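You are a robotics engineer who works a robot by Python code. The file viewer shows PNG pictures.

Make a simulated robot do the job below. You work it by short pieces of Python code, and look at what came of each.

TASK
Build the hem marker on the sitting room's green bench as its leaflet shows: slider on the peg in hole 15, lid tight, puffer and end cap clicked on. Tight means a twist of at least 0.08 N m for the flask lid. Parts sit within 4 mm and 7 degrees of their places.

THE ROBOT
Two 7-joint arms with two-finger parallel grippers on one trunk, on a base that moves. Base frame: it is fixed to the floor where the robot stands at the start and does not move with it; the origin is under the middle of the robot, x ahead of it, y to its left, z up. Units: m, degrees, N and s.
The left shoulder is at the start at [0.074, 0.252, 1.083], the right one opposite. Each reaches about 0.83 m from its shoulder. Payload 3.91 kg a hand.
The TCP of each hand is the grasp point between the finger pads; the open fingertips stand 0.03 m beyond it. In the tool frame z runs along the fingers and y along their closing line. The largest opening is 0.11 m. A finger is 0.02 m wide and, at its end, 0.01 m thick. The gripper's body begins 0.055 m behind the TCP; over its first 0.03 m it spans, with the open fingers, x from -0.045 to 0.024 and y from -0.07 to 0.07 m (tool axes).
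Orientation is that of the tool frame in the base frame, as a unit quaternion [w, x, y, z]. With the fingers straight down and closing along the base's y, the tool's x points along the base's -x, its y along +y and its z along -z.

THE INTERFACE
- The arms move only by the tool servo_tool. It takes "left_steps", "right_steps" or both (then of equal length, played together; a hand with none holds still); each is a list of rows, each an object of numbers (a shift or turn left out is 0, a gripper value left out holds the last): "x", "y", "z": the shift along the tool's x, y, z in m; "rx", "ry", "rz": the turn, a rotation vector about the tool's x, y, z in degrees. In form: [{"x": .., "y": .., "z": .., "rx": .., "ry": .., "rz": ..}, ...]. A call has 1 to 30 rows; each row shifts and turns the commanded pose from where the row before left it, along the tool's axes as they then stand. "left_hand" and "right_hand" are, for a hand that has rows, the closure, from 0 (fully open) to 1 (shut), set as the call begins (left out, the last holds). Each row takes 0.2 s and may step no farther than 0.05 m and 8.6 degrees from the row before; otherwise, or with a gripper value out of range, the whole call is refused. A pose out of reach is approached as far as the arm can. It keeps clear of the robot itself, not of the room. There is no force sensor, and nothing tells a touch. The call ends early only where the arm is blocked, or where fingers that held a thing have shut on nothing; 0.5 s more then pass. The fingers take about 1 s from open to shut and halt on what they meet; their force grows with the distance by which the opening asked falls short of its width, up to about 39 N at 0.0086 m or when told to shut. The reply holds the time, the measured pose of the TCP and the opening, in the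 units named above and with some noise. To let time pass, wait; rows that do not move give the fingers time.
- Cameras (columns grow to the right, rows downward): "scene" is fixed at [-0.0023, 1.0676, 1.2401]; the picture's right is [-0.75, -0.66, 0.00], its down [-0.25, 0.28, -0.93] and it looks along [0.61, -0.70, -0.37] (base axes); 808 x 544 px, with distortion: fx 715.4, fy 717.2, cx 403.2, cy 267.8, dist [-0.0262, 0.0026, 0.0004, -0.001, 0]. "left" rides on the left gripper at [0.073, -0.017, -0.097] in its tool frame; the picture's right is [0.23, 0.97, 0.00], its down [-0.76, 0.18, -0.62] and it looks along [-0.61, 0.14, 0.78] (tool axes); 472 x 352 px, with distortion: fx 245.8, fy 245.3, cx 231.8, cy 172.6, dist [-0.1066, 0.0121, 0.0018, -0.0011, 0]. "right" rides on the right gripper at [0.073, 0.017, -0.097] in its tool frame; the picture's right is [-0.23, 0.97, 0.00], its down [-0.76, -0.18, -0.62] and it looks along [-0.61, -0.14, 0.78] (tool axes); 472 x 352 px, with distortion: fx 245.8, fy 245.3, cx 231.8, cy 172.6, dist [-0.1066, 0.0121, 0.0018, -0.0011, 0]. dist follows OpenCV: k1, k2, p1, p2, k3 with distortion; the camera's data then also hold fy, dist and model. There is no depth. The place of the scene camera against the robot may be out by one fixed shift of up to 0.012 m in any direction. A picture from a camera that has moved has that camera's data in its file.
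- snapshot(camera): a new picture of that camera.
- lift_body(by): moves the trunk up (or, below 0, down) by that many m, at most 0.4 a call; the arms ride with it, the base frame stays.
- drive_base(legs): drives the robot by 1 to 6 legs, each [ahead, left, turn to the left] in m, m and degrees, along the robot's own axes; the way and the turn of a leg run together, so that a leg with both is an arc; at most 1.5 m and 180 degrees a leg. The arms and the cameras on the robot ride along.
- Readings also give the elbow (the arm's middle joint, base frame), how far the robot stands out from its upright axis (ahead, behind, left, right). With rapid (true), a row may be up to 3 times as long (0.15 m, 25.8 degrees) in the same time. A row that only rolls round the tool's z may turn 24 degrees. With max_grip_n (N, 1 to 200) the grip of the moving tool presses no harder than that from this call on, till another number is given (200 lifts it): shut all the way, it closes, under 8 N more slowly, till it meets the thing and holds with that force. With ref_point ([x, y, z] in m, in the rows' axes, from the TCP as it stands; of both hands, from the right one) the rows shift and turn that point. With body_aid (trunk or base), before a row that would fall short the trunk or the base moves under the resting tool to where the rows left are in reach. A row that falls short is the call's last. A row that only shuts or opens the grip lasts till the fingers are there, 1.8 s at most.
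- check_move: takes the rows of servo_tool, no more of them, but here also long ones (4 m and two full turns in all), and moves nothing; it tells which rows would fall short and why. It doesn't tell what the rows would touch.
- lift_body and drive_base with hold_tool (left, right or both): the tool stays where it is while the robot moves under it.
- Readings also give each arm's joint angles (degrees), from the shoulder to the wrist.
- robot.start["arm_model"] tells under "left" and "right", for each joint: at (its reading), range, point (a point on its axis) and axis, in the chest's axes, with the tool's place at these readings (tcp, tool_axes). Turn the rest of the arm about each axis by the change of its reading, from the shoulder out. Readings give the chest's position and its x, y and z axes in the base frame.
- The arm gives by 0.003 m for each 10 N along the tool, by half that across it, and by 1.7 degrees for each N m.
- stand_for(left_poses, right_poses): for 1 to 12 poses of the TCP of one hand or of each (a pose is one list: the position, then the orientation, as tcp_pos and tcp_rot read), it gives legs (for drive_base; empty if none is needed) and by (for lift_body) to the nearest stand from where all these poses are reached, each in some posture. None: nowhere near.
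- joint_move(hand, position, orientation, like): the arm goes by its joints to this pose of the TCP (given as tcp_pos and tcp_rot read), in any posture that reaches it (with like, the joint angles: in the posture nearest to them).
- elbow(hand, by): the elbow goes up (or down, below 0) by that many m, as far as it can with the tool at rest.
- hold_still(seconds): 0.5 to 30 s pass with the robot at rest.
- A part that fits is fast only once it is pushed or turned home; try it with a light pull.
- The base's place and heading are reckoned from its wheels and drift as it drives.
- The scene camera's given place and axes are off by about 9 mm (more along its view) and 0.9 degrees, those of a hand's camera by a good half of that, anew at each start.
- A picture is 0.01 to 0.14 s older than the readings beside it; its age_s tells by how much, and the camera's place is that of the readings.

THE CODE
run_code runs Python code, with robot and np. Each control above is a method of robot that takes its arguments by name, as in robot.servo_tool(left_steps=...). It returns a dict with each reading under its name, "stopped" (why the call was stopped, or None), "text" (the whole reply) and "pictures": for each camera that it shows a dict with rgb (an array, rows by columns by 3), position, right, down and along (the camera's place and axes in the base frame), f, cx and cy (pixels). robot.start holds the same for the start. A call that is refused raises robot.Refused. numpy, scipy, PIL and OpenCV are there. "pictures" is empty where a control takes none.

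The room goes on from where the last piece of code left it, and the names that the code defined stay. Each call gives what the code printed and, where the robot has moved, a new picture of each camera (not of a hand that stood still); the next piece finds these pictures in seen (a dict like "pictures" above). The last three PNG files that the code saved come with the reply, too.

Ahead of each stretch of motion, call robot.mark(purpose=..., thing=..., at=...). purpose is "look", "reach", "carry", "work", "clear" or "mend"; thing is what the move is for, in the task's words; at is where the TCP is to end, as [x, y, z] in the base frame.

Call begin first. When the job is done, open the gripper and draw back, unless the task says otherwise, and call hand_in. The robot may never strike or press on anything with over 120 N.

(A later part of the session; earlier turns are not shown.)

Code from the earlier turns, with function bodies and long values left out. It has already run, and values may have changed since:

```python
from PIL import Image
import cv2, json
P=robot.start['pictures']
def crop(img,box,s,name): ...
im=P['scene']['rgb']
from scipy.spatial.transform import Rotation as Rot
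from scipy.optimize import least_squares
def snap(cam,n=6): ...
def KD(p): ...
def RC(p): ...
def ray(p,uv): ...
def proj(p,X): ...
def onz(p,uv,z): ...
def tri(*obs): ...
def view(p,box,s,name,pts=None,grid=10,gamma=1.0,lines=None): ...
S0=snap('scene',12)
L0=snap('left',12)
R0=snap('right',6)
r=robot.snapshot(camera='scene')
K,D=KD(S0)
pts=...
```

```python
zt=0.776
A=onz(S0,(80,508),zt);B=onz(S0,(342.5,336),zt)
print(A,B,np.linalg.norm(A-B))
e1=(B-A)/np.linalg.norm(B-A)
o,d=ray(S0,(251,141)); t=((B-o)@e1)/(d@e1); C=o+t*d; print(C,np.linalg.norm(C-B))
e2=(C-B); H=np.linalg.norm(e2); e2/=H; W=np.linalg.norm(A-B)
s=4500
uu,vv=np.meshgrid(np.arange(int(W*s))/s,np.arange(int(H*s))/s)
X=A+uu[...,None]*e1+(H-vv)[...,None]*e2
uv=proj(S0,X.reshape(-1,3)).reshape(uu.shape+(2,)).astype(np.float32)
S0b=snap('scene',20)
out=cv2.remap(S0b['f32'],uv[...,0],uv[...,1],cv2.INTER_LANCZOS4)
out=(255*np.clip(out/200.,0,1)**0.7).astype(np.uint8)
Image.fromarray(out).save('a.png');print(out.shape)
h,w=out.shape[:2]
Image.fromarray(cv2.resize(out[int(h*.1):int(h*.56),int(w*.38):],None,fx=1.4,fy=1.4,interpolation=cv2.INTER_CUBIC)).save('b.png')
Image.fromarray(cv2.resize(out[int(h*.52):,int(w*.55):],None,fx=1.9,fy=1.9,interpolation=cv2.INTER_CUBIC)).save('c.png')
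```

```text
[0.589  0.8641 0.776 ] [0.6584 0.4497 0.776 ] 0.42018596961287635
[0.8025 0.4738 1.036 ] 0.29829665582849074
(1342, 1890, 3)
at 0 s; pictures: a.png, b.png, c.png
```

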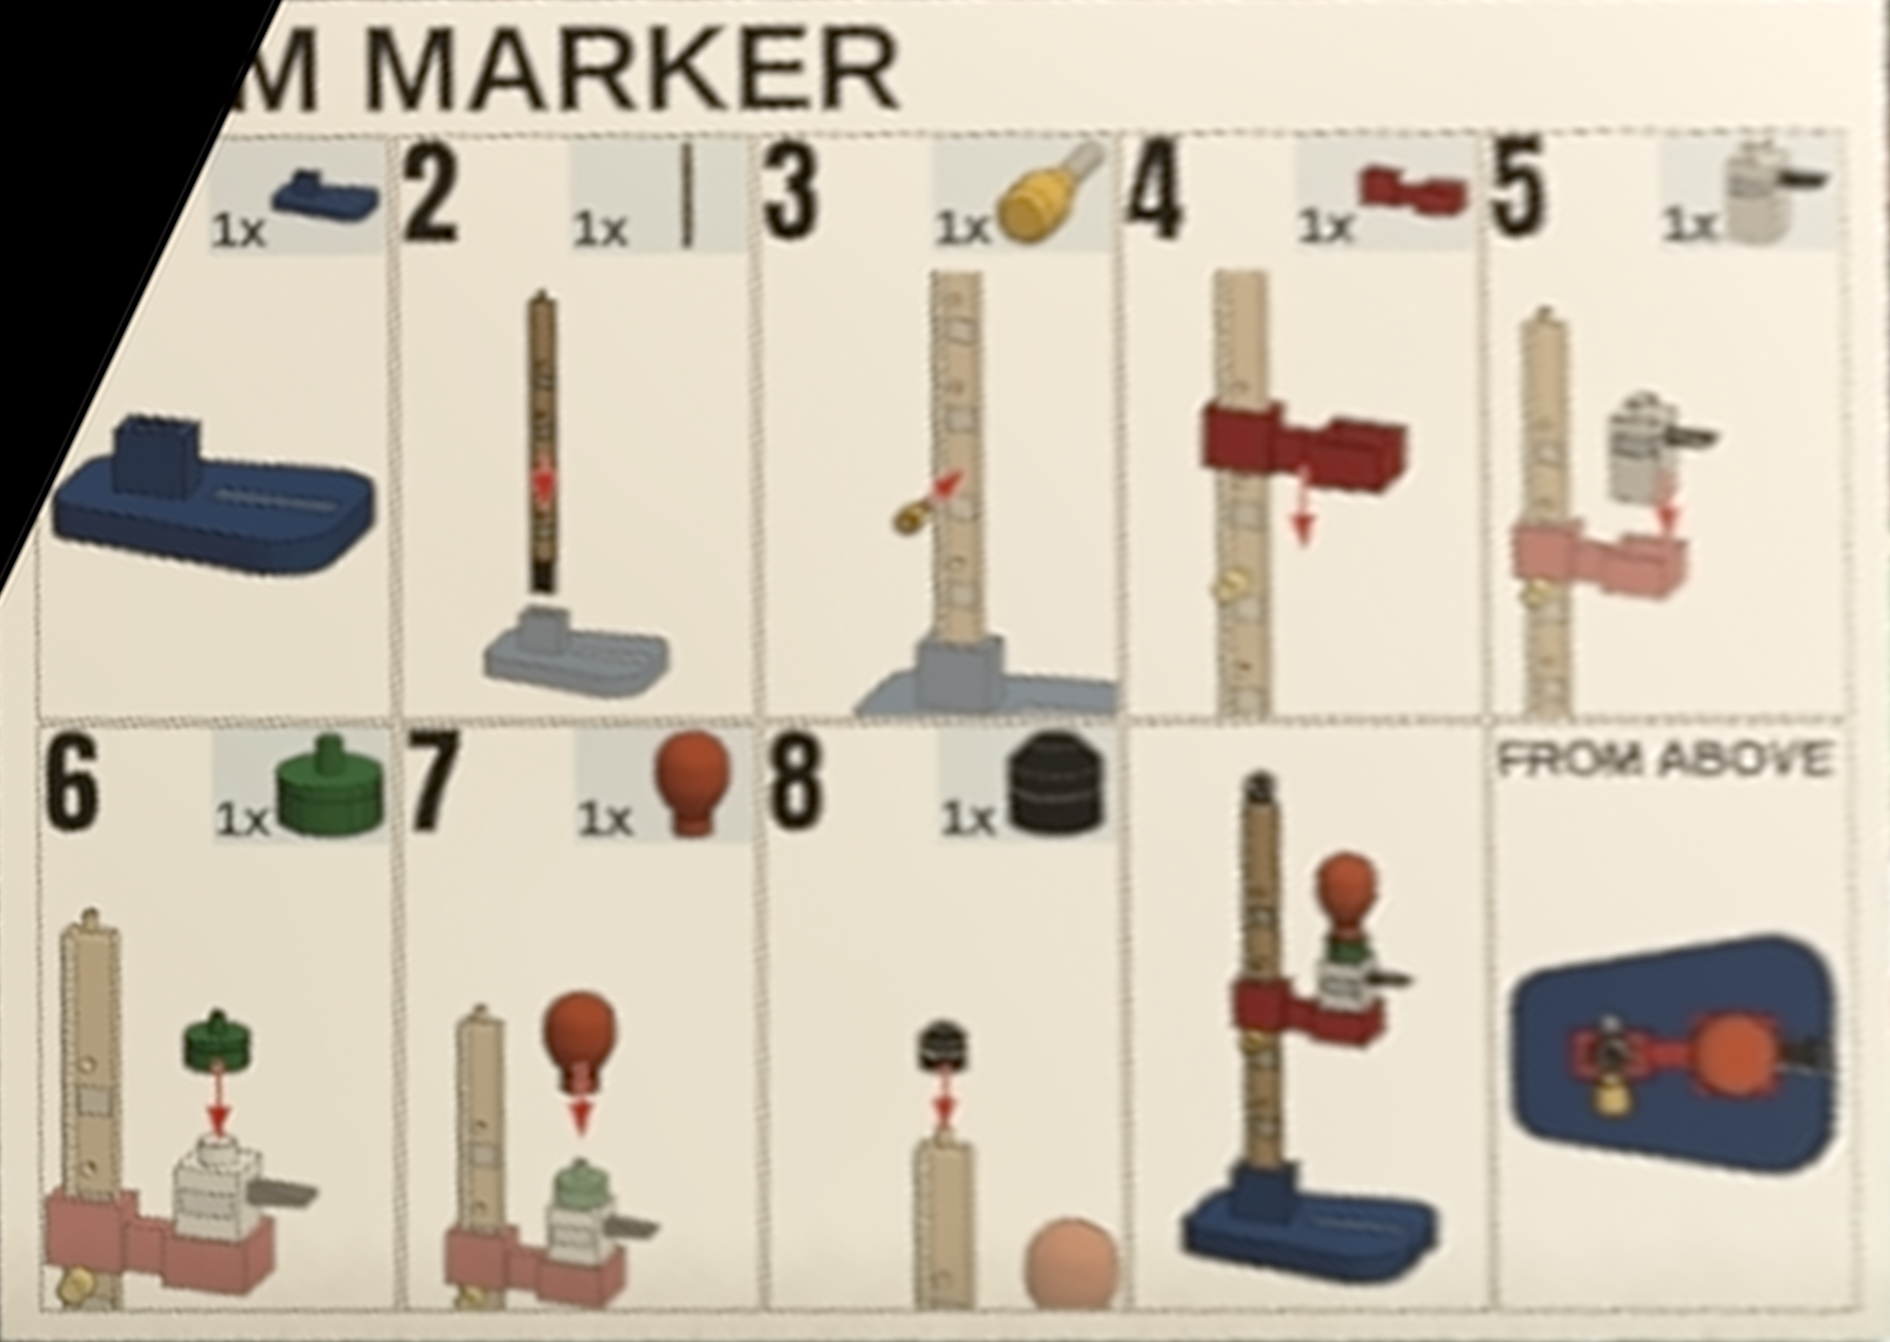

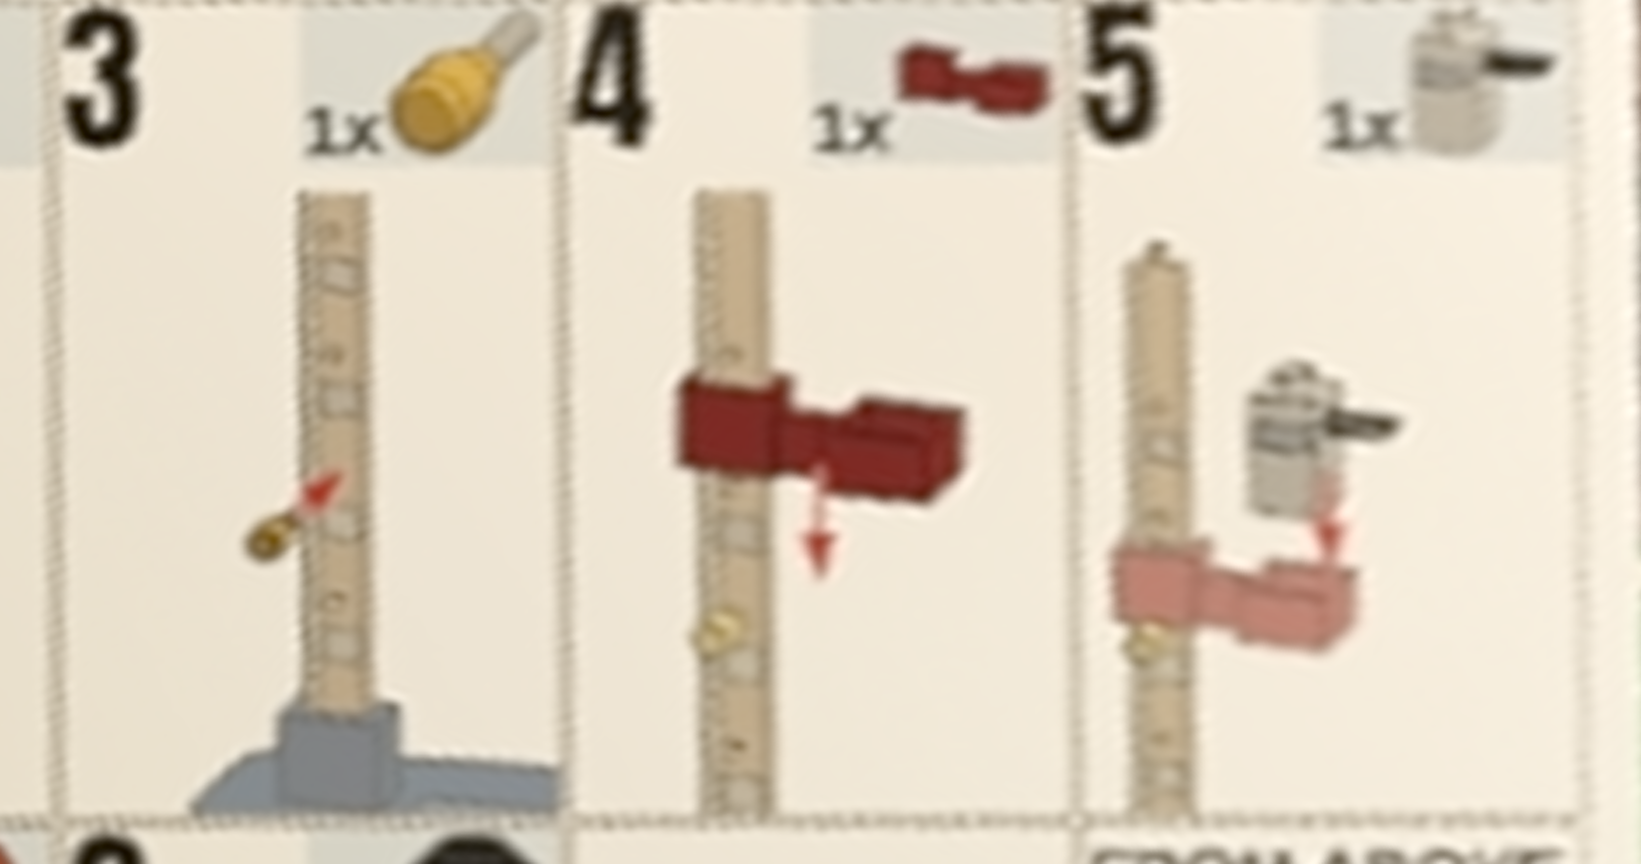

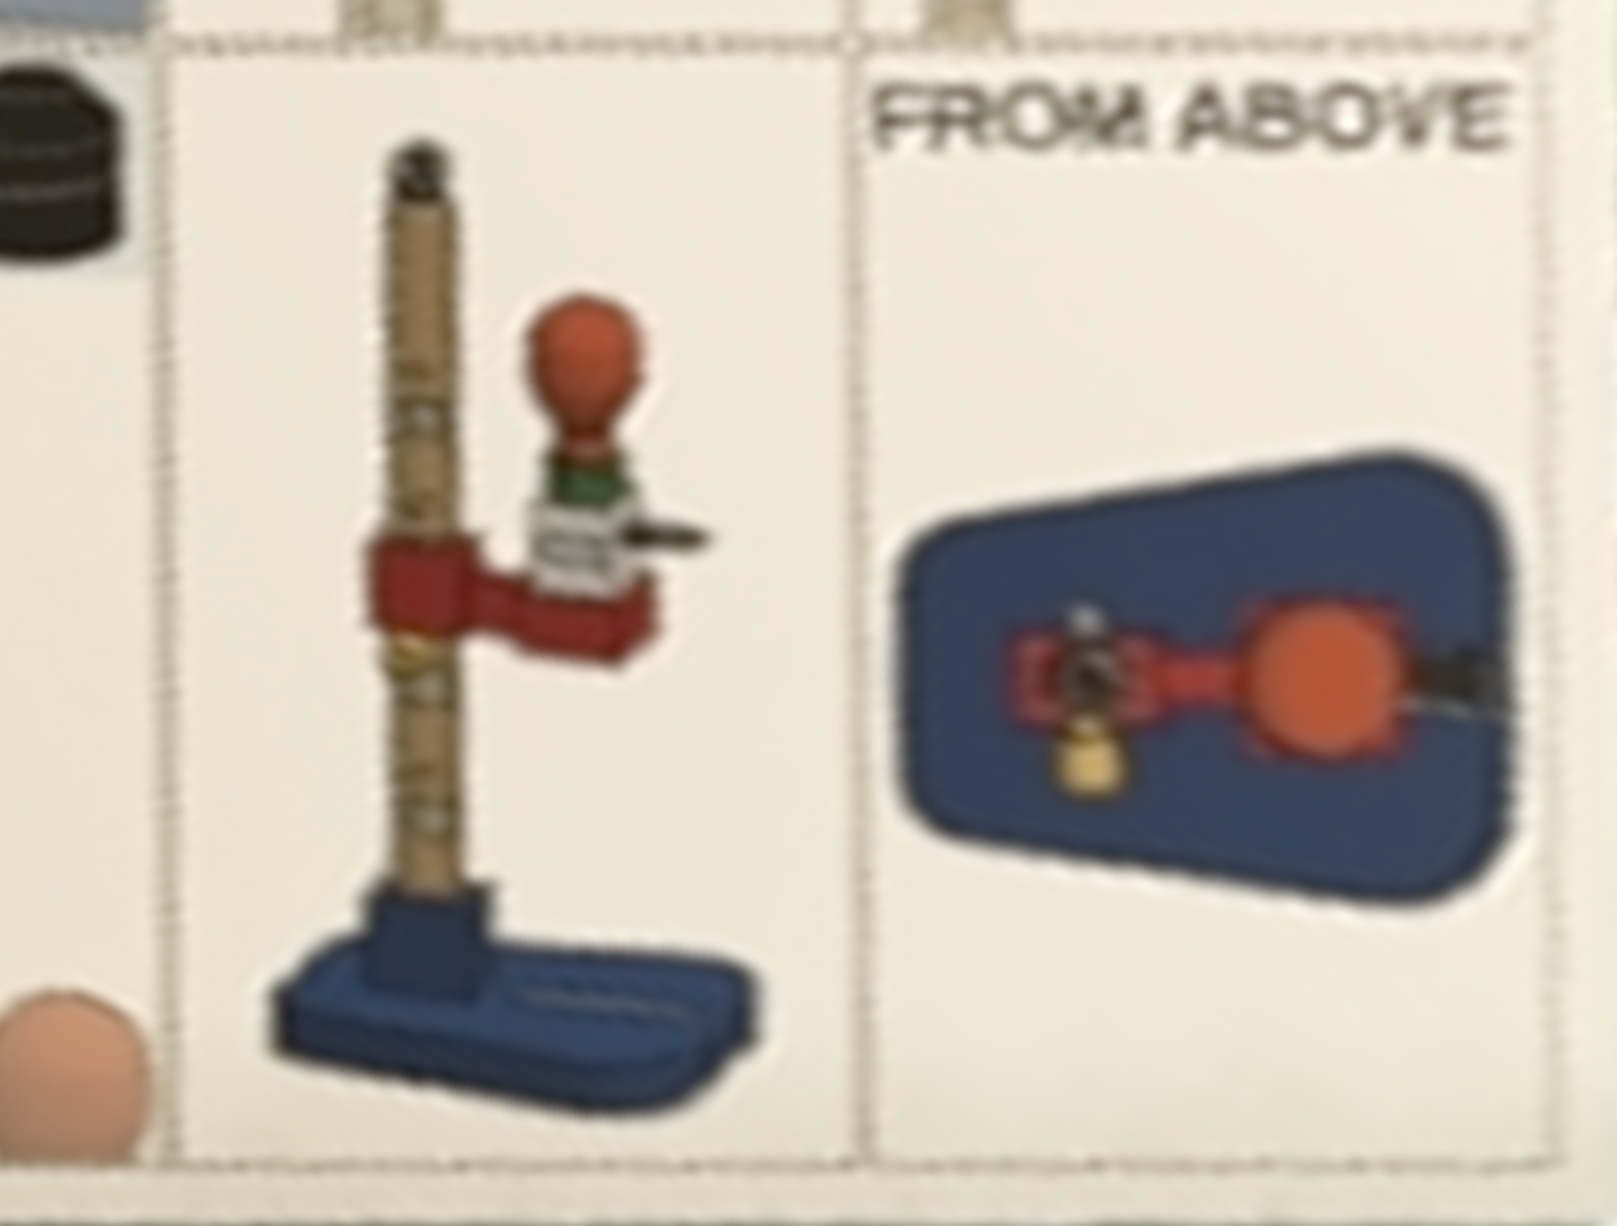

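```python
def q2R(q): return Rot.from_quat([q[1],q[2],q[3],q[0]]).as_matrix()
def R2q(R):
    q=Rot.from_matrix(R).as_quat(); return [float(q[3]),float(q[0]),float(q[1]),float(q[2])]
st=robot.start
pL=np.array(st['left_tcp_pos']);RL=q2R(st['left_tcp_rot'])
def boxlines(lo,hi):
    import itertools
    c=[np.array(v) for v in itertools.product(*zip(lo,hi))]
    return [(c[i],c[j]) for i in range(8) for j in range(i) if bin(i^j).count('1')==1]
L=[]
for lo,hi in [((-.045,-.07,-.085),(.024,.07,-.055)),((-.01,.055,-.055),(.01,.065,.03)),((-.01,-.065,-.055),(.01,-.055,.03))]:
    for a,b in boxlines(lo,hi): L.append(proj(S0,[pL+RL@a,pL+RL@b]))
view(S0,(470,0,720,250),5,'a.png',pts=proj(S0,[pL,L0['position'],pL+RL@[0,0,-.19]]),lines=L,gamma=.5,grid=20)
view(S0,(470,0,720,250),5,'b.png',gamma=.5,grid=0)
zb=0.781
for k,uv,z in [('sock1',(323.5,361.5),.828),('sock2',(357,360),.828),('sock3',(358.2,370.8),.828),('sock4',(323.6,372.8),.828),
 ('h1',(329.6,364.7),.828),('h2',(350.6,363.3),.828),('h3',(351.2,367.5),.828),('h4',(330,369),.828),
 ('postb1',(390,296.5),.804),('postb2',(404,302.5),.804),('h10',(424.3,281.7),.804),('h15',(440.3,271.2),.804),('h20',(455,261.5),.804),('h25',(469,252.6),.804),('top1',(479,241),.804),('top2',(490,244),.804),
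 ('puffer',(496,242),zb),('cap',(377.6,321.5),zb),('flask',(492.5,329),zb),('lid',(504,293),zb),('peghead',(566,298),zb+.008),('pegtip',(597,303.5),zb+.003),
 ('sl_b1',(343.5,308.7),.776),('sl_b2',(355.3,307),.776),('sleeve',(345,285.2),.808),('cup',(332,276.5),.800),
 ('bench1',(653,273),.776),('bench2',(401,221.5),.776),('bench3',(438,540),.776)]:
    print(k,onz(S0,uv,z))
ps=[robot.snapshot(camera='left')['pictures']['left'] for i in range(6)]
for p in ps: print(p['position'],p['along'],p['right'])
print(robot.snapshot(camera='left').keys())
```

```text
sock1 [0.5544 0.5787 0.828 ]
sock2 [0.5276 0.5502 0.828 ]
sock3 [0.5088 0.567  0.828 ]
sock4 [0.5351 0.5963 0.828 ]
h1 [0.5435 0.5791 0.828 ]
h2 [0.5276 0.5607 0.828 ]
h3 [0.5202 0.567  0.828 ]
h4 [0.5359 0.5856 0.828 ]
postb1 [0.6576 0.3511 0.804 ]
postb2 [0.6278 0.3533 0.804 ]
h10 [0.6555 0.2739 0.804 ]
h15 [0.664  0.2234 0.804 ]
h20 [0.6725 0.1734 0.804 ]
h25 [0.6802 0.1238 0.804 ]
top1 [0.7023 0.0639 0.804 ]
top2 [0.6782 0.0637 0.804 ]
puffer [ 0.7119 -0.0059  0.781 ]
cap [0.646  0.3907 0.781 ]
flask [0.5068 0.2999 0.781 ]
lid [0.5659 0.1835 0.781 ]
peghead [0.4737 0.1515 0.789 ]
pegtip [0.4331 0.128  0.784 ]
sl_b1 [0.7224 0.3857 0.776 ]
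sl_b2 [0.7133 0.3694 0.776 ]
sleeve [0.7316 0.3722 0.808 ]
cup [0.7863 0.3484 0.8   ]
bench1 [ 0.4273 -0.0671  0.776 ]
bench2 [0.9397 0.0093 0.776 ]
bench3 [0.3076 0.6698 0.776 ]
[0.2824 0.415  1.1308] [ 0.6073  0.1402 -0.782 ] [-0.2272  0.9738 -0.0018]
[0.2824 0.415  1.1308] [ 0.6073  0.1402 -0.782 ] [-0.2272  0.9738 -0.0018]
[0.2824 0.415  1.1308] [ 0.6073  0.1402 -0.782 ] [-0.2272  0.9738 -0.0018]
[0.2824 0.415  1.1308] [ 0.6073  0.1402 -0.782 ] [-0.2272  0.9738 -0.0018]
[0.2824 0.415  1.1308] [ 0.6073  0.1402 -0.782 ] [-0.2272  0.9738 -0.0018]
[0.2824 0.415  1.1308] [ 0.6073  0.1402 -0.782 ] [-0.2272  0.9738 -0.0018]
dict_keys(['stopped', 'text', 'taken', 'pictures'])
at 0 s; pictures: a.png, b.png
```

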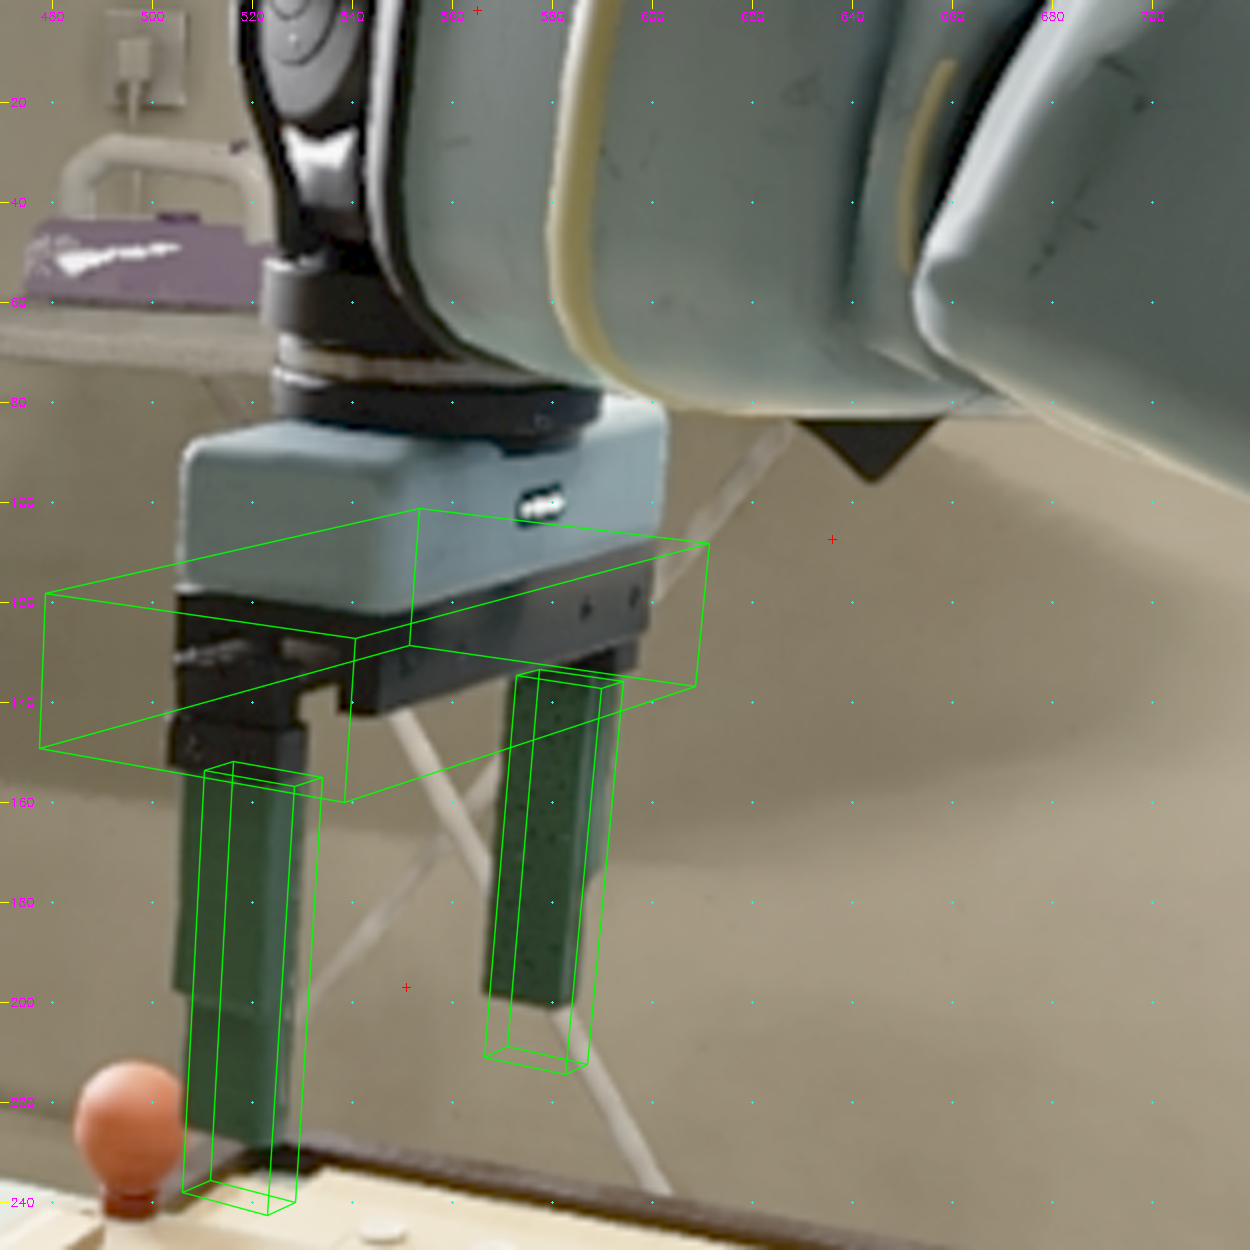

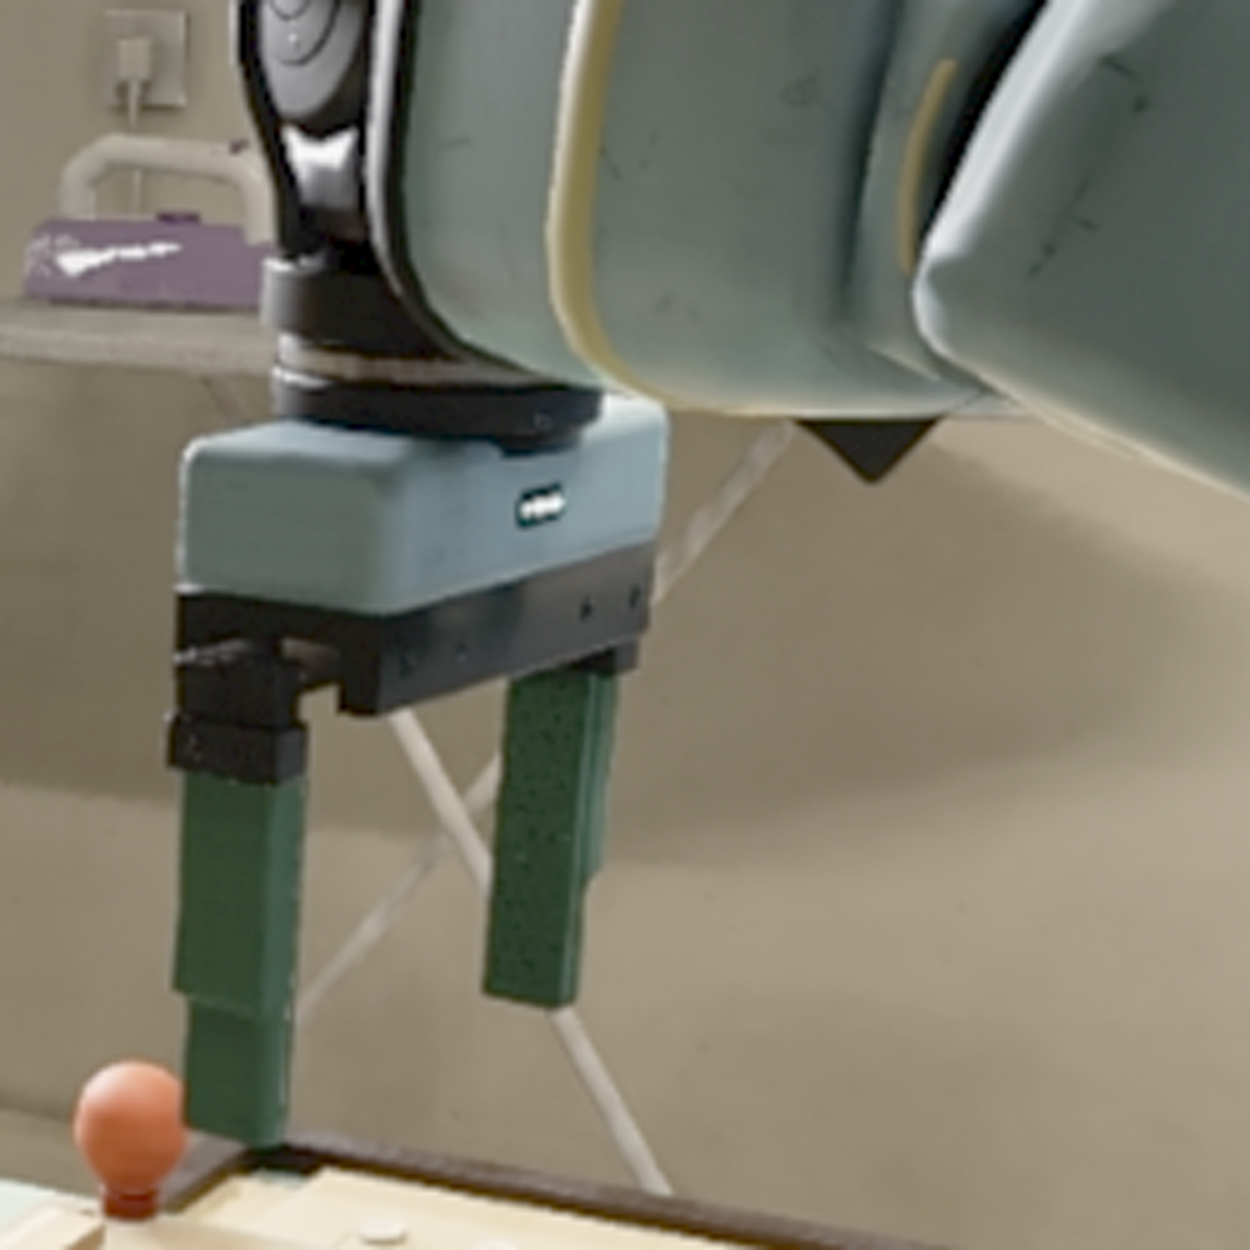

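```python
Z=np.array([0,0,1.])
def hd(a): a=np.radians(a); return np.array([np.cos(a),np.sin(a),0.])
def tool(az,tilt,camfront):
    """fingers lean toward azimuth az by tilt from straight down; closing line horizontal. camfront: tool +x on the az side"""
    t=np.radians(tilt); z=hd(az)*np.sin(t)-Z*np.cos(t); x=hd(az)*np.cos(t)+Z*np.sin(t)
    if not camfront: x=-x
    return np.array([x,np.cross(z,x),z]).T
def pose(p,R): return [float(v) for v in p]+R2q(R)
for nm,p,az,t in [('slider',(0.80,0.335,0.795),152,25),('slider',(0.80,0.335,0.795),152,10),('slider',(0.80,0.335,0.795),152,0),('puffer',(0.72,-0.015,0.82),45,0),('puffer',(0.72,-0.015,0.82),0,40),('post',(0.67,0.23,0.81),99,25),('peg',(0.485,0.15,0.795),210,40)]:
    for h in ['left','right']:
        r=robot.stand_for(**{h+'_poses':[pose(p,tool(az,t,False))]})
        print(nm,t,h,r['text'])
```

```text
slider 25 left legs: [[0.075, 0.225, 0.0], [0.0, 0.0, -60.0]]
by: -0.1
slider 25 right legs: [[0.075, 0.225, 0.0], [0.0, 0.0, 60.0]]
by: -0.2
slider 10 left legs: [[0.075, 0.15, 0.0], [0.0, 0.0, -60.0]]
by: -0.1
slider 10 right legs: [[0.075, 0.225, 0.0], [0.0, 0.0, 60.0]]
by: -0.1
slider 0 left legs: [[0.075, 0.075, 0.0], [0.0, 0.0, -30.0]]
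by: -0.2
slider 0 right legs: [[0.075, 0.225, 0.0], [0.0, 0.0, 60.0]]
by: 0.0
puffer 0 left legs: [[0.15, -0.225, 0.0]]
by: 0.0
puffer 0 right legs: [[0.075, 0.075, 0.0], [0.0, 0.0, 15.0]]
by: -0.1
puffer 40 left legs: [[0.075, -0.075, 0.0]]
by: 0.0
puffer 40 right legs: [[0.075, 0.075, 0.0]]
by: 0.0
post 25 left legs: [[0.075, 0.0, 0.0]]
by: -0.2
post 25 right legs: [[0.075, 0.075, 0.0], [0.0, 0.0, 30.0]]
by: 0.0
peg 40 left legs: []
by: -0.1
peg 40 right legs: [[0.075, 0.075, 0.0], [0.0, 0.0, 15.0]]
by: -0.1
at 0 s; pictures: scene
```

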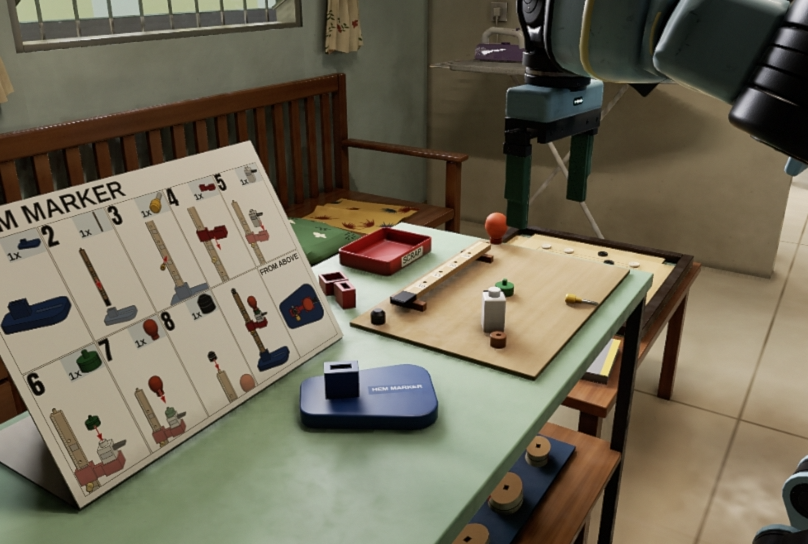

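```python
from scipy.spatial.transform import Slerp
from scipy.interpolate import PchipInterpolator
def Rz(a): return Rot.from_euler('z',a,degrees=True).as_matrix()
def rv(v): return Rot.from_rotvec(v).as_matrix()
def lg(R): return Rot.from_matrix(R).as_rotvec()
def rows_of(start,poses):
    p,R=start;out=[]
    for p2,R2 in poses:
        d=R.T@(np.array(p2)-p); w=np.degrees(lg(R.T@R2))
        out.append(dict(x=float(d[0]),y=float(d[1]),z=float(d[2]),rx=float(w[0]),ry=float(w[1]),rz=float(w[2])))
        p,R=np.array(p2,float),R2
    return out
AM=robot.start['arm_model']
def fk(h,q):
    m=AM[h];R=np.eye(3);t=np.zeros(3);pts=[]
    for i in range(7):
        a=np.array(m['axis'][i]);a/=np.linalg.norm(a);p=np.array(m['point'][i])
        pts.append(R@p+t)
        Ri=rv(a*np.radians(q[i]-m['at'][i])); t=t+R@(p-Ri@p); R=R@Ri
    return R@np.array(m['tcp'])+t,R@np.array(m['tool_axes']).T,pts
CH0=(np.array(st['chest position']),np.array(st['chest axes']).T)
def chest_at(s): return Rz(s[2])@CH0[0]+[s[0],s[1],0],Rz(s[2])@CH0[1]
def ik(h,p,R,q0,ch):
    pc=ch[1].T@(np.array(p)-ch[0]);Rc=ch[1].T@R;rg=np.array(AM[h]['range'])
    def f(q):
        a,b,_=fk(h,q); return np.r_[(a-pc)*1000,np.degrees(lg(b.T@Rc))*3,(q-q0)*0.02]
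    s=least_squares(f,np.clip(q0,rg[:,0]+2.1,rg[:,1]-2.1),bounds=(rg[:,0]+2,rg[:,1]-2))
    return s.x,np.linalg.norm(s.fun[:6])
def iktrace(h,s,wps,q0=None):
    ch=chest_at(s);q=np.array(AM[h]['at'] if q0 is None else q0,float);a,b,_=fk(h,q);cur=(ch[0]+ch[1]@a,ch[1]@b)
    for p,R in wps:
        w=lg(cur[1].T@R)
        for t in np.linspace(0,1,7)[1:]:
            q,e=ik(h,cur[0]+t*(np.array(p)-cur[0]),cur[1]@rv(w*t),q,ch)
        cur=(np.array(p),R); print('  ',np.round(q),round(e,1),'elbow',np.round(ch[0]+ch[1]@fk(h,q)[2][3],2))
DOWN=tool(0,0,False)
CMD={'left':(np.array(st['left_tcp_pos']),DOWN.copy()),'right':(np.array(st['right_tcp_pos']),DOWN.copy())}
def chk(h,s,wps):
    loc=[(Rz(-s[2])@(np.array(p)-[s[0],s[1],0]),Rz(-s[2])@R) for p,R in wps]
    try: return robot.check_move(**{h+'_steps':rows_of(CMD[h],loc)})['text']
    except robot.Refused as e: return 'REF '+str(e)
wl=[((0.67,0.2,0.9),tool(99,28,False)),((0.67,0.23,0.80),tool(99,28,False)),((0.62,0.3,1.0),tool(99,28,False)),((0.53,0.58,0.98),tool(-42,62,True)),((0.53,0.58,0.89),tool(-42,62,True)),((0.46,0.64,0.94),tool(-42,62,True)),((0.42,0.45,0.97),tool(-80,50,True)),((0.49,0.155,0.79),tool(210,45,True)),((0.42,0.45,0.97),tool(-80,45,True)),((0.48,0.62,0.93),tool(-42,45,True))]
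for s in [(0.075,0.1,0),(0.07,0.15,-10),(0.07,0.2,-20)]:
    print(s,chk('left',s,wl)); iktrace('left',s,wl)
wr=[((0.8,0.2,0.95),tool(100,20,False)),((0.81,0.33,0.79),tool(152,25,False)),((0.78,0.35,0.95),tool(152,25,False)),((0.49,0.52,1.17),tool(48,25,False)),((0.49,0.52,0.95),tool(48,25,False)),((0.52,0.28,0.83),tool(125,30,False)),((0.575,0.175,0.8),tool(138,30,False)),((0.5,0.52,1.01),tool(138,30,False)),((0.5,0.52,1.01),tool(48,30,False)),((0.5,0.52,1.01),tool(-42,30,False))]
for s in [(0.06,0.25,45),(0.06,0.22,55),(0.05,0.3,50)]:
    print(s,chk('right',s,wr)); iktrace('right',s,wr)
```

```text
(0.075, 0.1, 0) left hand would fall short: row 1, 2, 3, 4, 8 (row 1: joint 2 at its end (1 is at the shoulder); short by 0.135 m and 31.0 degrees; another posture of the arm reaches the last pose; with body_aid the robot looks for a place from which the rows are in reach)
   [-59. 145.  90. 100.  79. -89. 161.] 113.3 elbow [0.44 0.52 1.08]
   [-64. 145.  82.  97.  73. -82. 161.] 101.0 elbow [0.44 0.52 1.05]
   [ -47.  145.   90.   97.   89. -112.  158.] 41.7 elbow [0.43 0.52 1.14]
   [-52.  76.  82. 108. 138. -46. 120.] 0.0 elbow [0.1  0.68 1.07]
   [-52.  78.  67. 105. 148. -37. 101.] 0.0 elbow [0.11 0.68 1.07]
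   [-53.  66.  77. 103. 146. -54. 104.] 0.0 elbow [0.04 0.67 1.06]
   [-55.  76.  89. 126. 135. -67. 114.] 0.0 elbow [0.1  0.68 1.08]
   [-64. 145.  71. 100. 129. -62.  81.] 38.7 elbow [0.44 0.52 1.05]
   [-43.  77.  81. 127. 129. -72. 121.] 0.0 elbow [0.11 0.68 1.07]
   [-46.  71.  78. 108. 120. -60. 128.] 0.0 elbow [0.07 0.68 1.06]
(0.07, 0.15, -10) left hand would fall short: row 1, 2, 3 (row 1: joint 2 at its end (1 is at the shoulder); short by 0.094 m and 27.0 degrees; another posture of the arm reaches the last pose; with body_aid the robot looks for a place from which the rows are in reach)
   [-59. 145.  90.  96.  83. -98. 168.] 82.3 elbow [0.5  0.5  1.09]
   [-64. 145.  82.  93.  78. -90. 167.] 69.3 elbow [0.5  0.5  1.05]
   [ -40.  145.   79.   95.   98. -113.  166.] 11.5 elbow [0.49 0.5  1.17]
   [ -8.  52.  65. 119. 108. -68. 143.] 0.0 elbow [0.13 0.68 0.93]
   [ -8.  45.  53. 116. 105. -62. 131.] 0.0 elbow [0.11 0.66 0.9 ]
   [-14.  40.  73. 114. 114. -77. 128.] 0.0 elbow [0.07 0.65 0.91]
   [-15.  57.  65. 136. 122. -82. 133.] 0.0 elbow [0.13 0.69 0.96]
   [-64. 145.  70.  98. 131. -62.  84.] 10.3 elbow [0.5  0.5  1.05]
   [-44.  63.  85. 138. 126. -71. 128.] 0.0 elbow [0.12 0.71 1.05]
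   [-47.  54.  82. 119. 115. -60. 134.] 0.0 elbow [0.07 0.7  1.04]
(0.07, 0.2, -20) left hand would fall short: row 1, 2, 3, 7, 8, 9, 10 (row 1: joint 2, 6 at its end (1 is at the shoulder); short by 0.053 m and 19.0 degrees; another posture of the arm reaches the last pose; with body_aid the robot looks for a place from which the rows are in reach)
   [ -59.  145.   91.   90.   86. -106.  170.] 50.3 elbow [0.55 0.47 1.08]
   [-64. 145.  81.  87.  83. -96. 170.] 37.4 elbow [0.55 0.47 1.05]
   [ -24.  145.   55.   99.  113. -102.  170.] 1.5 elbow [0.51 0.49 1.24]
   [113. 137. -91. 128. 143. -35. 118.] 0.0 elbow [0.1  0.72 1.11]
   [ 121.  135. -110.  125.  140.  -30.  106.] 0.0 elbow [0.11 0.73 1.07]
   [ 106.  145. -100.  121.  162.  -45.   88.] 9.0 elbow [0.07 0.7  1.14]
   [ 96. 134. -78. 142. 150. -52. 101.] 12.9 elbow [0.14 0.72 1.18]
   [ 97.  42. -86. 101. 115. -70.  98.] 0.0 elbow [0.53 0.52 0.98]
   [121. 130. -86. 142. 133. -66. 123.] 16.9 elbow [0.14 0.74 1.08]
   [122. 143. -94. 128. 119. -54. 132.] 0.0 elbow [0.07 0.71 1.08]
(0.06, 0.25, 45) right hand would fall short: row 4, 5, 10 (row 4: joint 2 at its end (1 is at the shoulder); short by 0.011 m and 3.0 degrees; another posture of the arm reaches the last pose; with body_aid the robot looks for a place from which the rows are in reach)
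   [ -8. 101.  36.  82. 116. -78. -58.] 0.0 elbow [ 0.57 -0.05  1.13]
   [ -59.  137.   52.   37.  144.  -81. -125.] 0.0 elbow [0.62 0.16 1.06]
   [ -36.  131.   50.   56.  139.  -89. -109.] 0.0 elbow [0.62 0.12 1.16]
   [-22. 145.  90. 106. 102. -89.  69.] 15.2 elbow [0.57 0.17 1.26]
   [-47. 145.  84. 121.  74. -83.  84.] 0.0 elbow [0.61 0.21 1.14]
   [-59.  89.  71. 134.  98. -53. -45.] 0.0 elbow [ 0.54 -0.09  1.07]
   [-61.  79.  69. 120. 111. -65. -85.] 0.0 elbow [ 0.5  -0.14  1.07]
   [-43. 136.  85. 103. 120. -68. -37.] 0.0 elbow [0.62 0.15 1.15]
   [-28. 145.  73. 121.  82. -74.  84.] 0.0 elbow [0.59 0.18 1.22]
   [ -44.  145.   90.  111.   93. -104.  159.] 76.8 elbow [0.61 0.2  1.16]
(0.06, 0.22, 55) every row is in reach
   [ 13.  78.  39.  87.  94. -98. -51.] 0.0 elbow [ 0.58 -0.05  1.03]
   [ -50.  123.   40.   50.  147.  -75. -124.] 0.0 elbow [0.64 0.14 1.09]
   [ -23.  119.   37.   65.  138.  -86. -106.] 0.0 elbow [0.63 0.1  1.17]
   [  0. 145.  62. 106. 114. -79.  68.] 0.0 elbow [0.54 0.17 1.32]
   [-18. 145.  49. 125.  84. -60.  93.] 0.0 elbow [0.58 0.22 1.26]
   [-20.  67.  40. 138.  90. -69. -42.] 0.0 elbow [ 0.53 -0.1   1.  ]
   [-27.  55.  51. 123.  98. -84. -80.] 0.0 elbow [ 0.47 -0.14  0.98]
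   [-24. 128.  60. 108. 129. -59. -40.] 0.0 elbow [0.62 0.15 1.2 ]
   [ -7. 145.  47. 125.  89. -59.  89.] 0.0 elbow [0.56 0.19 1.3 ]
   [ -43.  145.   87.  105.   96. -113.  164.] 36.9 elbow [0.61 0.27 1.16]
(0.05, 0.3, 50) right hand would fall short: row 6, 10 (row 6: joint 4 at its end (1 is at the shoulder); short by 0.195 m and 55.0 degrees; another posture of the arm reaches the last pose; with body_aid the robot looks for a place from which the rows are in reach)
   [ 13.  81.  37.  81.  96. -98. -61.] 0.0 elbow [ 0.55 -0.01  1.04]
   [ -51.  123.   40.   47.  147.  -78. -130.] 0.0 elbow [0.62 0.17 1.09]
   [ -23.  118.   36.   64.  137.  -89. -112.] 0.0 elbow [0.61 0.13 1.17]
   [ 16. 145.  47. 114. 124. -69.  59.] 0.0 elbow [0.48 0.16 1.35]
   [ -7. 145.  39. 134.  83. -51.  93.] 0.0 elbow [0.55 0.23 1.29]
   [ 51. 114. -57. 136. 120. -33. -71.] 0.0 elbow [ 0.52 -0.03  1.19]
   [  62.  115.  -75.  118.  134.  -48. -113.] 0.0 elbow [ 0.5  -0.05  1.18]
   [ 98.  52. -44. 115. 104. -94. -27.] 0.0 elbow [0.62 0.19 1.02]
   [ 106.   45.  -53.  134.   68. -112.   76.] 0.0 elbow [0.62 0.24 1.03]
   [ 145.   31. -102.  109.  102. -113.  166.] 0.0 elbow [0.58 0.32 1.2 ]
at 0 s; pictures: scene
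```

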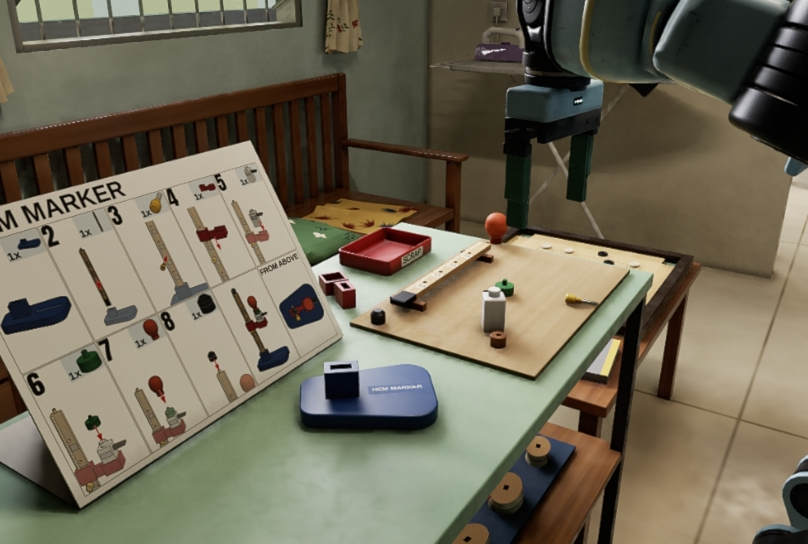

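```python
def family(h,s,p,R,n=40,seed=0):
    ch=chest_at(s);rng=np.random.default_rng(seed);rg=np.array(AM[h]['range']);out=[]
    for i in range(n):
        q0=np.array([rng.uniform(0,165),rng.uniform(0,75),rng.uniform(-120,40),100,rng.uniform(60,160),-80,rng.uniform(-120,120)])
        q,e=ik(h,p,R,q0,ch)
        if e<.5 and q[1]<90 and q[5]<0: out.append((min(np.min(q-rg[:,0]),np.min(rg[:,1]-q),90-q[1]),q,ch[0]+ch[1]@fk(h,q)[2][3]))
    out.sort(key=lambda a:-a[0]); return out
for s in [(0.06,0.12,0),(0.05,0.2,0),(0.06,0.2,-10),(0.06,0.12,10)]:
    print(s)
    for i in [1,4,7,9]:
        f=family('left',s,*wl[i],n=16)
        print('  ',i,(round(f[0][0]),np.round(f[0][1]),np.round(f[0][2],2)) if f else None)
for s in [(0.06,0.25,45),(0.06,0.22,55),(0.05,0.3,45)]:
    print(s)
    for i in [1,3,4,5,6,7,9]:
        f=family('right',s,*wr[i],n=12)
        print('  ',i,(round(f[0][0]),np.round(f[0][1]),np.round(f[0][2],2)) if f else None)
```

```text
(0.06, 0.12, 0)
   1 (17, array([ 116.,    0., -107.,   49.,   83.,  -98.,  148.]), array([0.47, 0.34, 1.05]))
   4 (33, array([ 13.,  57.,  29., 106., 105., -60., 130.]), array([0.11, 0.66, 0.91]))
   7 (37, array([108.,  22., -98.,  83., 125., -78.,  82.]), array([0.44, 0.47, 1.01]))
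   9 (29, array([ 15.,  57.,  43., 110.,  95., -86., 141.]), array([0.11, 0.66, 0.92]))
(0.05, 0.2, 0)
   1 None
   4 (27, array([ 20.,  51.,  21., 117.,  90., -59., 145.]), array([0.11, 0.72, 0.88]))
   7 (32, array([109.,   9., -99.,  71., 128., -77.,  82.]), array([0.45, 0.47, 1.01]))
   9 (18, array([ 28.,  49.,  33., 122.,  85., -92., 154.]), array([0.14, 0.71, 0.87]))
(0.06, 0.2, -10)
   1 (14, array([ 116.,    5., -106.,   54.,   85., -100.,  158.]), array([0.5 , 0.38, 1.05]))
   4 (21, array([ 16.,  29.,  49., 123.,  85., -83., 141.]), array([0.16, 0.62, 0.81]))
   7 (39, array([108.,  26., -98.,  87., 125., -70.,  89.]), array([0.5 , 0.5 , 1.01]))
   9 (17, array([  6.,  43.,  60., 127.,  90., -93., 151.]), array([0.14, 0.69, 0.87]))
(0.06, 0.12, 10)
   1 None
   4 (39, array([ 43.,  51.,   4., 101.,  97., -66., 133.]), array([0.11, 0.65, 0.89]))
   7 (29, array([108.,   6., -99.,  68., 127., -84.,  76.]), array([0.41, 0.44, 1.  ]))
   9 (13, array([ 42.,  77.,  -3., 105., 107., -65., 139.]), array([0.08, 0.71, 1.01]))
(0.06, 0.25, 45)
   1 (27, array([ 110.,   46.,  -96.,   37.,  119.,  -88., -120.]), array([0.62, 0.14, 1.03]))
   3 (13, array([ 148.,   30.,  -77.,  102.,   95., -102.,   70.]), array([0.58, 0.21, 1.23]))
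   4 (23, array([129.,  36., -92., 121.,  73., -86.,  83.]), array([0.61, 0.21, 1.12]))
   5 (10, array([ 20.,  57.,  10., 134.,  85., -88., -44.]), array([ 0.49, -0.08,  0.91]))
   6 (17, array([  3.,  55.,  30., 120.,  92., -98., -79.]), array([ 0.45, -0.12,  0.91]))
   7 (40, array([128.,  44., -83., 103., 114., -75., -34.]), array([0.62, 0.16, 1.12]))
   9 (2, array([ 141.,   15., -101.,   92.,   99., -113.,  159.]), array([0.55, 0.3 , 1.19]))
(0.06, 0.22, 55)
   1 (27, array([ 108.,   63.,  -94.,   50.,  119.,  -84., -115.]), array([0.64, 0.12, 1.04]))
   3 (10, array([ 149.,   39.,  -79.,  106.,   95., -105.,   74.]), array([0.6 , 0.23, 1.22]))
   4 (19, array([129.,  45., -92., 125.,  72., -89.,  87.]), array([0.63, 0.22, 1.12]))
   5 (6, array([  6.,  46.,  30., 138.,  83., -96., -44.]), array([ 0.48, -0.06,  0.87]))
   6 (13, array([  -8.,   44.,   46.,  123.,   90., -102.,  -79.]), array([ 0.44, -0.11,  0.89]))
   7 (35, array([128.,  55., -83., 108., 113., -74., -30.]), array([0.64, 0.16, 1.11]))
   9 (2, array([ 143.,   25., -104.,   96.,  101., -113.,  163.]), array([0.57, 0.31, 1.2 ]))
(0.05, 0.3, 45)
   1 (26, array([ 110.,   52.,  -96.,   39.,  119.,  -89., -123.]), array([0.61, 0.16, 1.04]))
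   3 (12, array([ 149.,   38.,  -76.,  110.,   98., -103.,   71.]), array([0.58, 0.22, 1.22]))
   4 (15, array([128.,  44., -90., 129.,  72., -87.,  83.]), array([0.61, 0.21, 1.11]))
   5 (10, array([  9.,  51.,  27., 134.,  87., -96., -53.]), array([ 0.43, -0.05,  0.89]))
   6 (11, array([  -2.,   50.,   40.,  116.,   91., -104.,  -87.]), array([ 0.41, -0.08,  0.9 ]))
   7 (34, array([127.,  53., -82., 110., 115., -76., -35.]), array([0.61, 0.16, 1.11]))
   9 (3, array([ 144.,   24., -102.,  103.,  101., -112.,  162.]), array([0.56, 0.31, 1.2 ]))
at 0 s; pictures: none, as the robot has not moved
```

```python
PICS={'S0':S0,'L0':L0,'R0':R0}; STATE={0:dict(rd={k:v for k,v in st.items() if k not in('pictures','arm_model')},cmd=dict(CMD))}
def record(i,r,cams=('scene','left'),n=8):
    STATE[i]=dict(rd={k:v for k,v in r.items() if k!='pictures'},cmd=dict(CMD))
    for c in cams: PICS[c[0].upper()+str(i)]=snap(c,n)
robot.mark(purpose='reach',thing='post',at=[0.66,0.25,0.81])
r=robot.drive_base(legs=[[0.065,0.10,0]])
print(r['text'])
record(1,r,('scene','left','right'))
view(PICS['L1'],(0,0,472,260),3,'a.png',grid=20)
```

```text
time: 1.9
left_tcp_pos: [0.421, 0.5291, 1.0329]
left_tcp_rot: [-0.001, 0.0, 1.0, -0.001]
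left_grip_width: 0.1101
left_joint angles: [42.4, 104.4, 6.5, 122.0, 111.8, -97.3, 32.8]
left_elbow: [0.1514, 0.6691, 1.1743]
right_tcp_pos: [0.5, -0.2479, 1.0935]
right_tcp_rot: [0.0, 0.001, 1.0, 0.001]
right_grip_width: 0.1099
right_joint angles: [7.3, 125.1, 40.6, 108.3, 123.9, -90.5, 37.8]
right_elbow: [0.2409, -0.4161, 1.2625]
trunk travel left (down, up): [-0.347, 0.168]
robot x, y, heading: [0.062, 0.0944, -0.1]
stands out: [0.488, 0.307, 0.65, 0.593]
chest position: [0.121, 0.0968, 1.0933]
chest axes: [[0.8574, -0.0015, -0.5146], [0.0014, 1.0, -0.0004], [0.5146, -0.0004, 0.8574]]
at 2 s; pictures: scene, right, left, a.png
```

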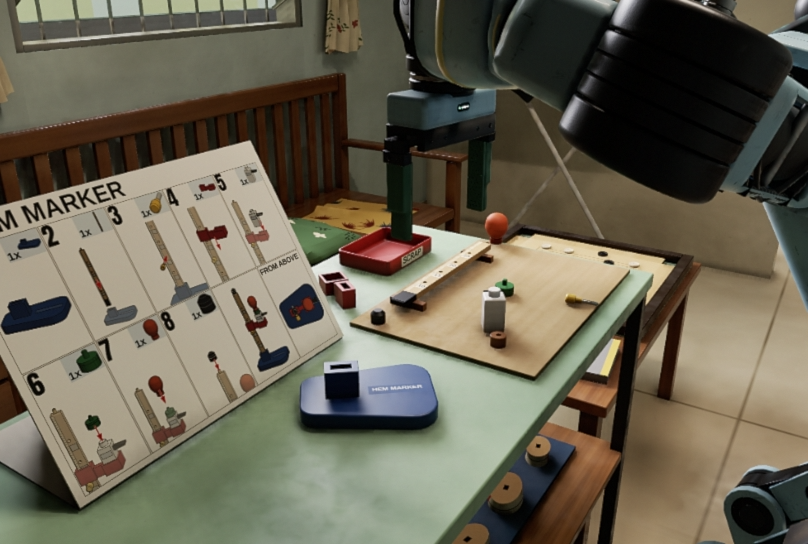

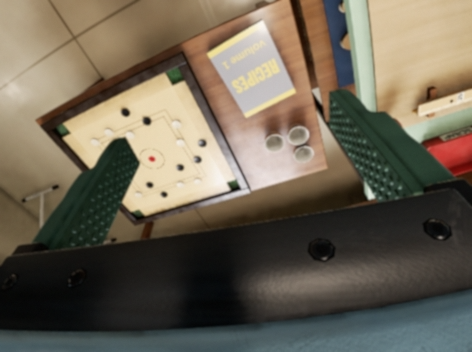

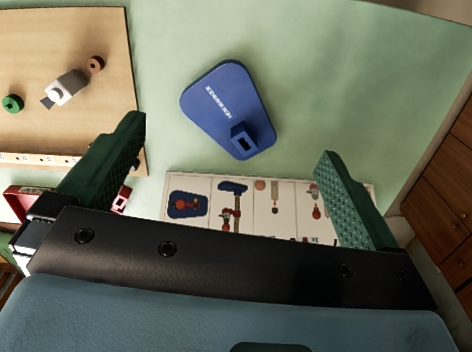

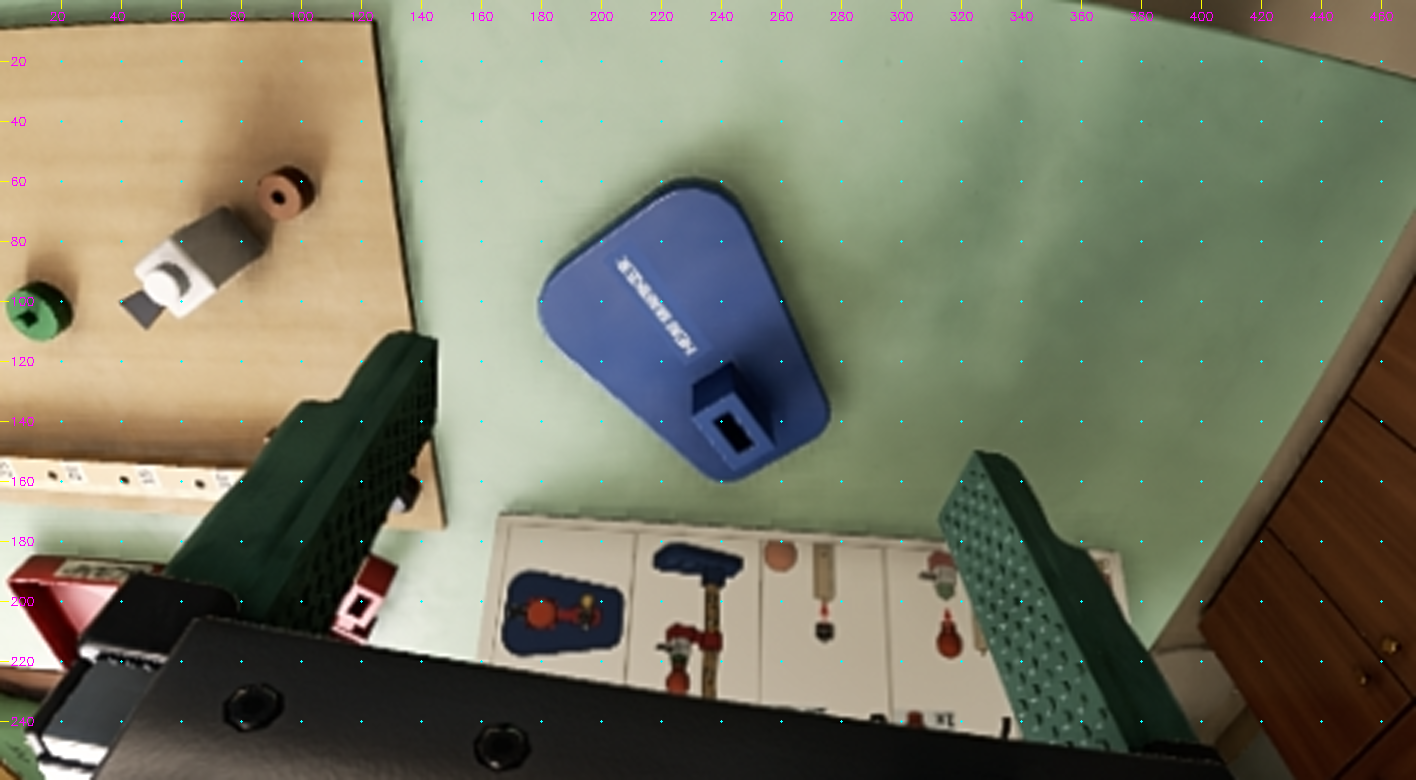

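```python
def tiles(items,name,half=12,s=14,cols=4,gamma=0.7):
    """items: (picname,(u,v),label)"""
    T=[]
    for it in items:
        pn,(u,v),lab=it[:3]
        img=PICS[pn]['f32']; n=2*half*s
        M=np.array([[1/s,0,u-half+.5/s],[0,1/s,v-half+.5/s]])
        c=cv2.warpAffine(img,M,(n,n),flags=cv2.INTER_CUBIC|cv2.WARP_INVERSE_MAP)
        c=(255*np.clip(c/255,0,1)**gamma).astype(np.uint8).copy()
        m=n//2
        for k in range(-half,half+1):
            if k and k%2==0:
                cv2.circle(c,(m+k*s,m),1,(0,255,255),-1);cv2.circle(c,(m,m+k*s),1,(0,255,255),-1)
        cv2.drawMarker(c,(m,m),(255,0,0),cv2.MARKER_CROSS,13,1)
        cv2.putText(c,f'{pn} {lab} {u:.1f},{v:.1f}',(3,14),0,.5,(255,0,255),1); c[-2:]=255;c[:,-2:]=255
        T.append(c)
    while len(T)%cols: T.append(np.zeros_like(T[0]))
    Image.fromarray(np.vstack([np.hstack(T[i:i+cols]) for i in range(0,len(T),cols)])).save(name)
view(PICS['L1'],(195,75,275,170),13,'a.png',gamma=.7,grid=5)
view(PICS['S1'],(375,85,510,250),8,'b.png',gamma=.5)
view(PICS['L1'],(0,0,180,220),6,'c.png',gamma=.8)
```

```text
at 2 s; pictures: a.png, b.png, c.png
```

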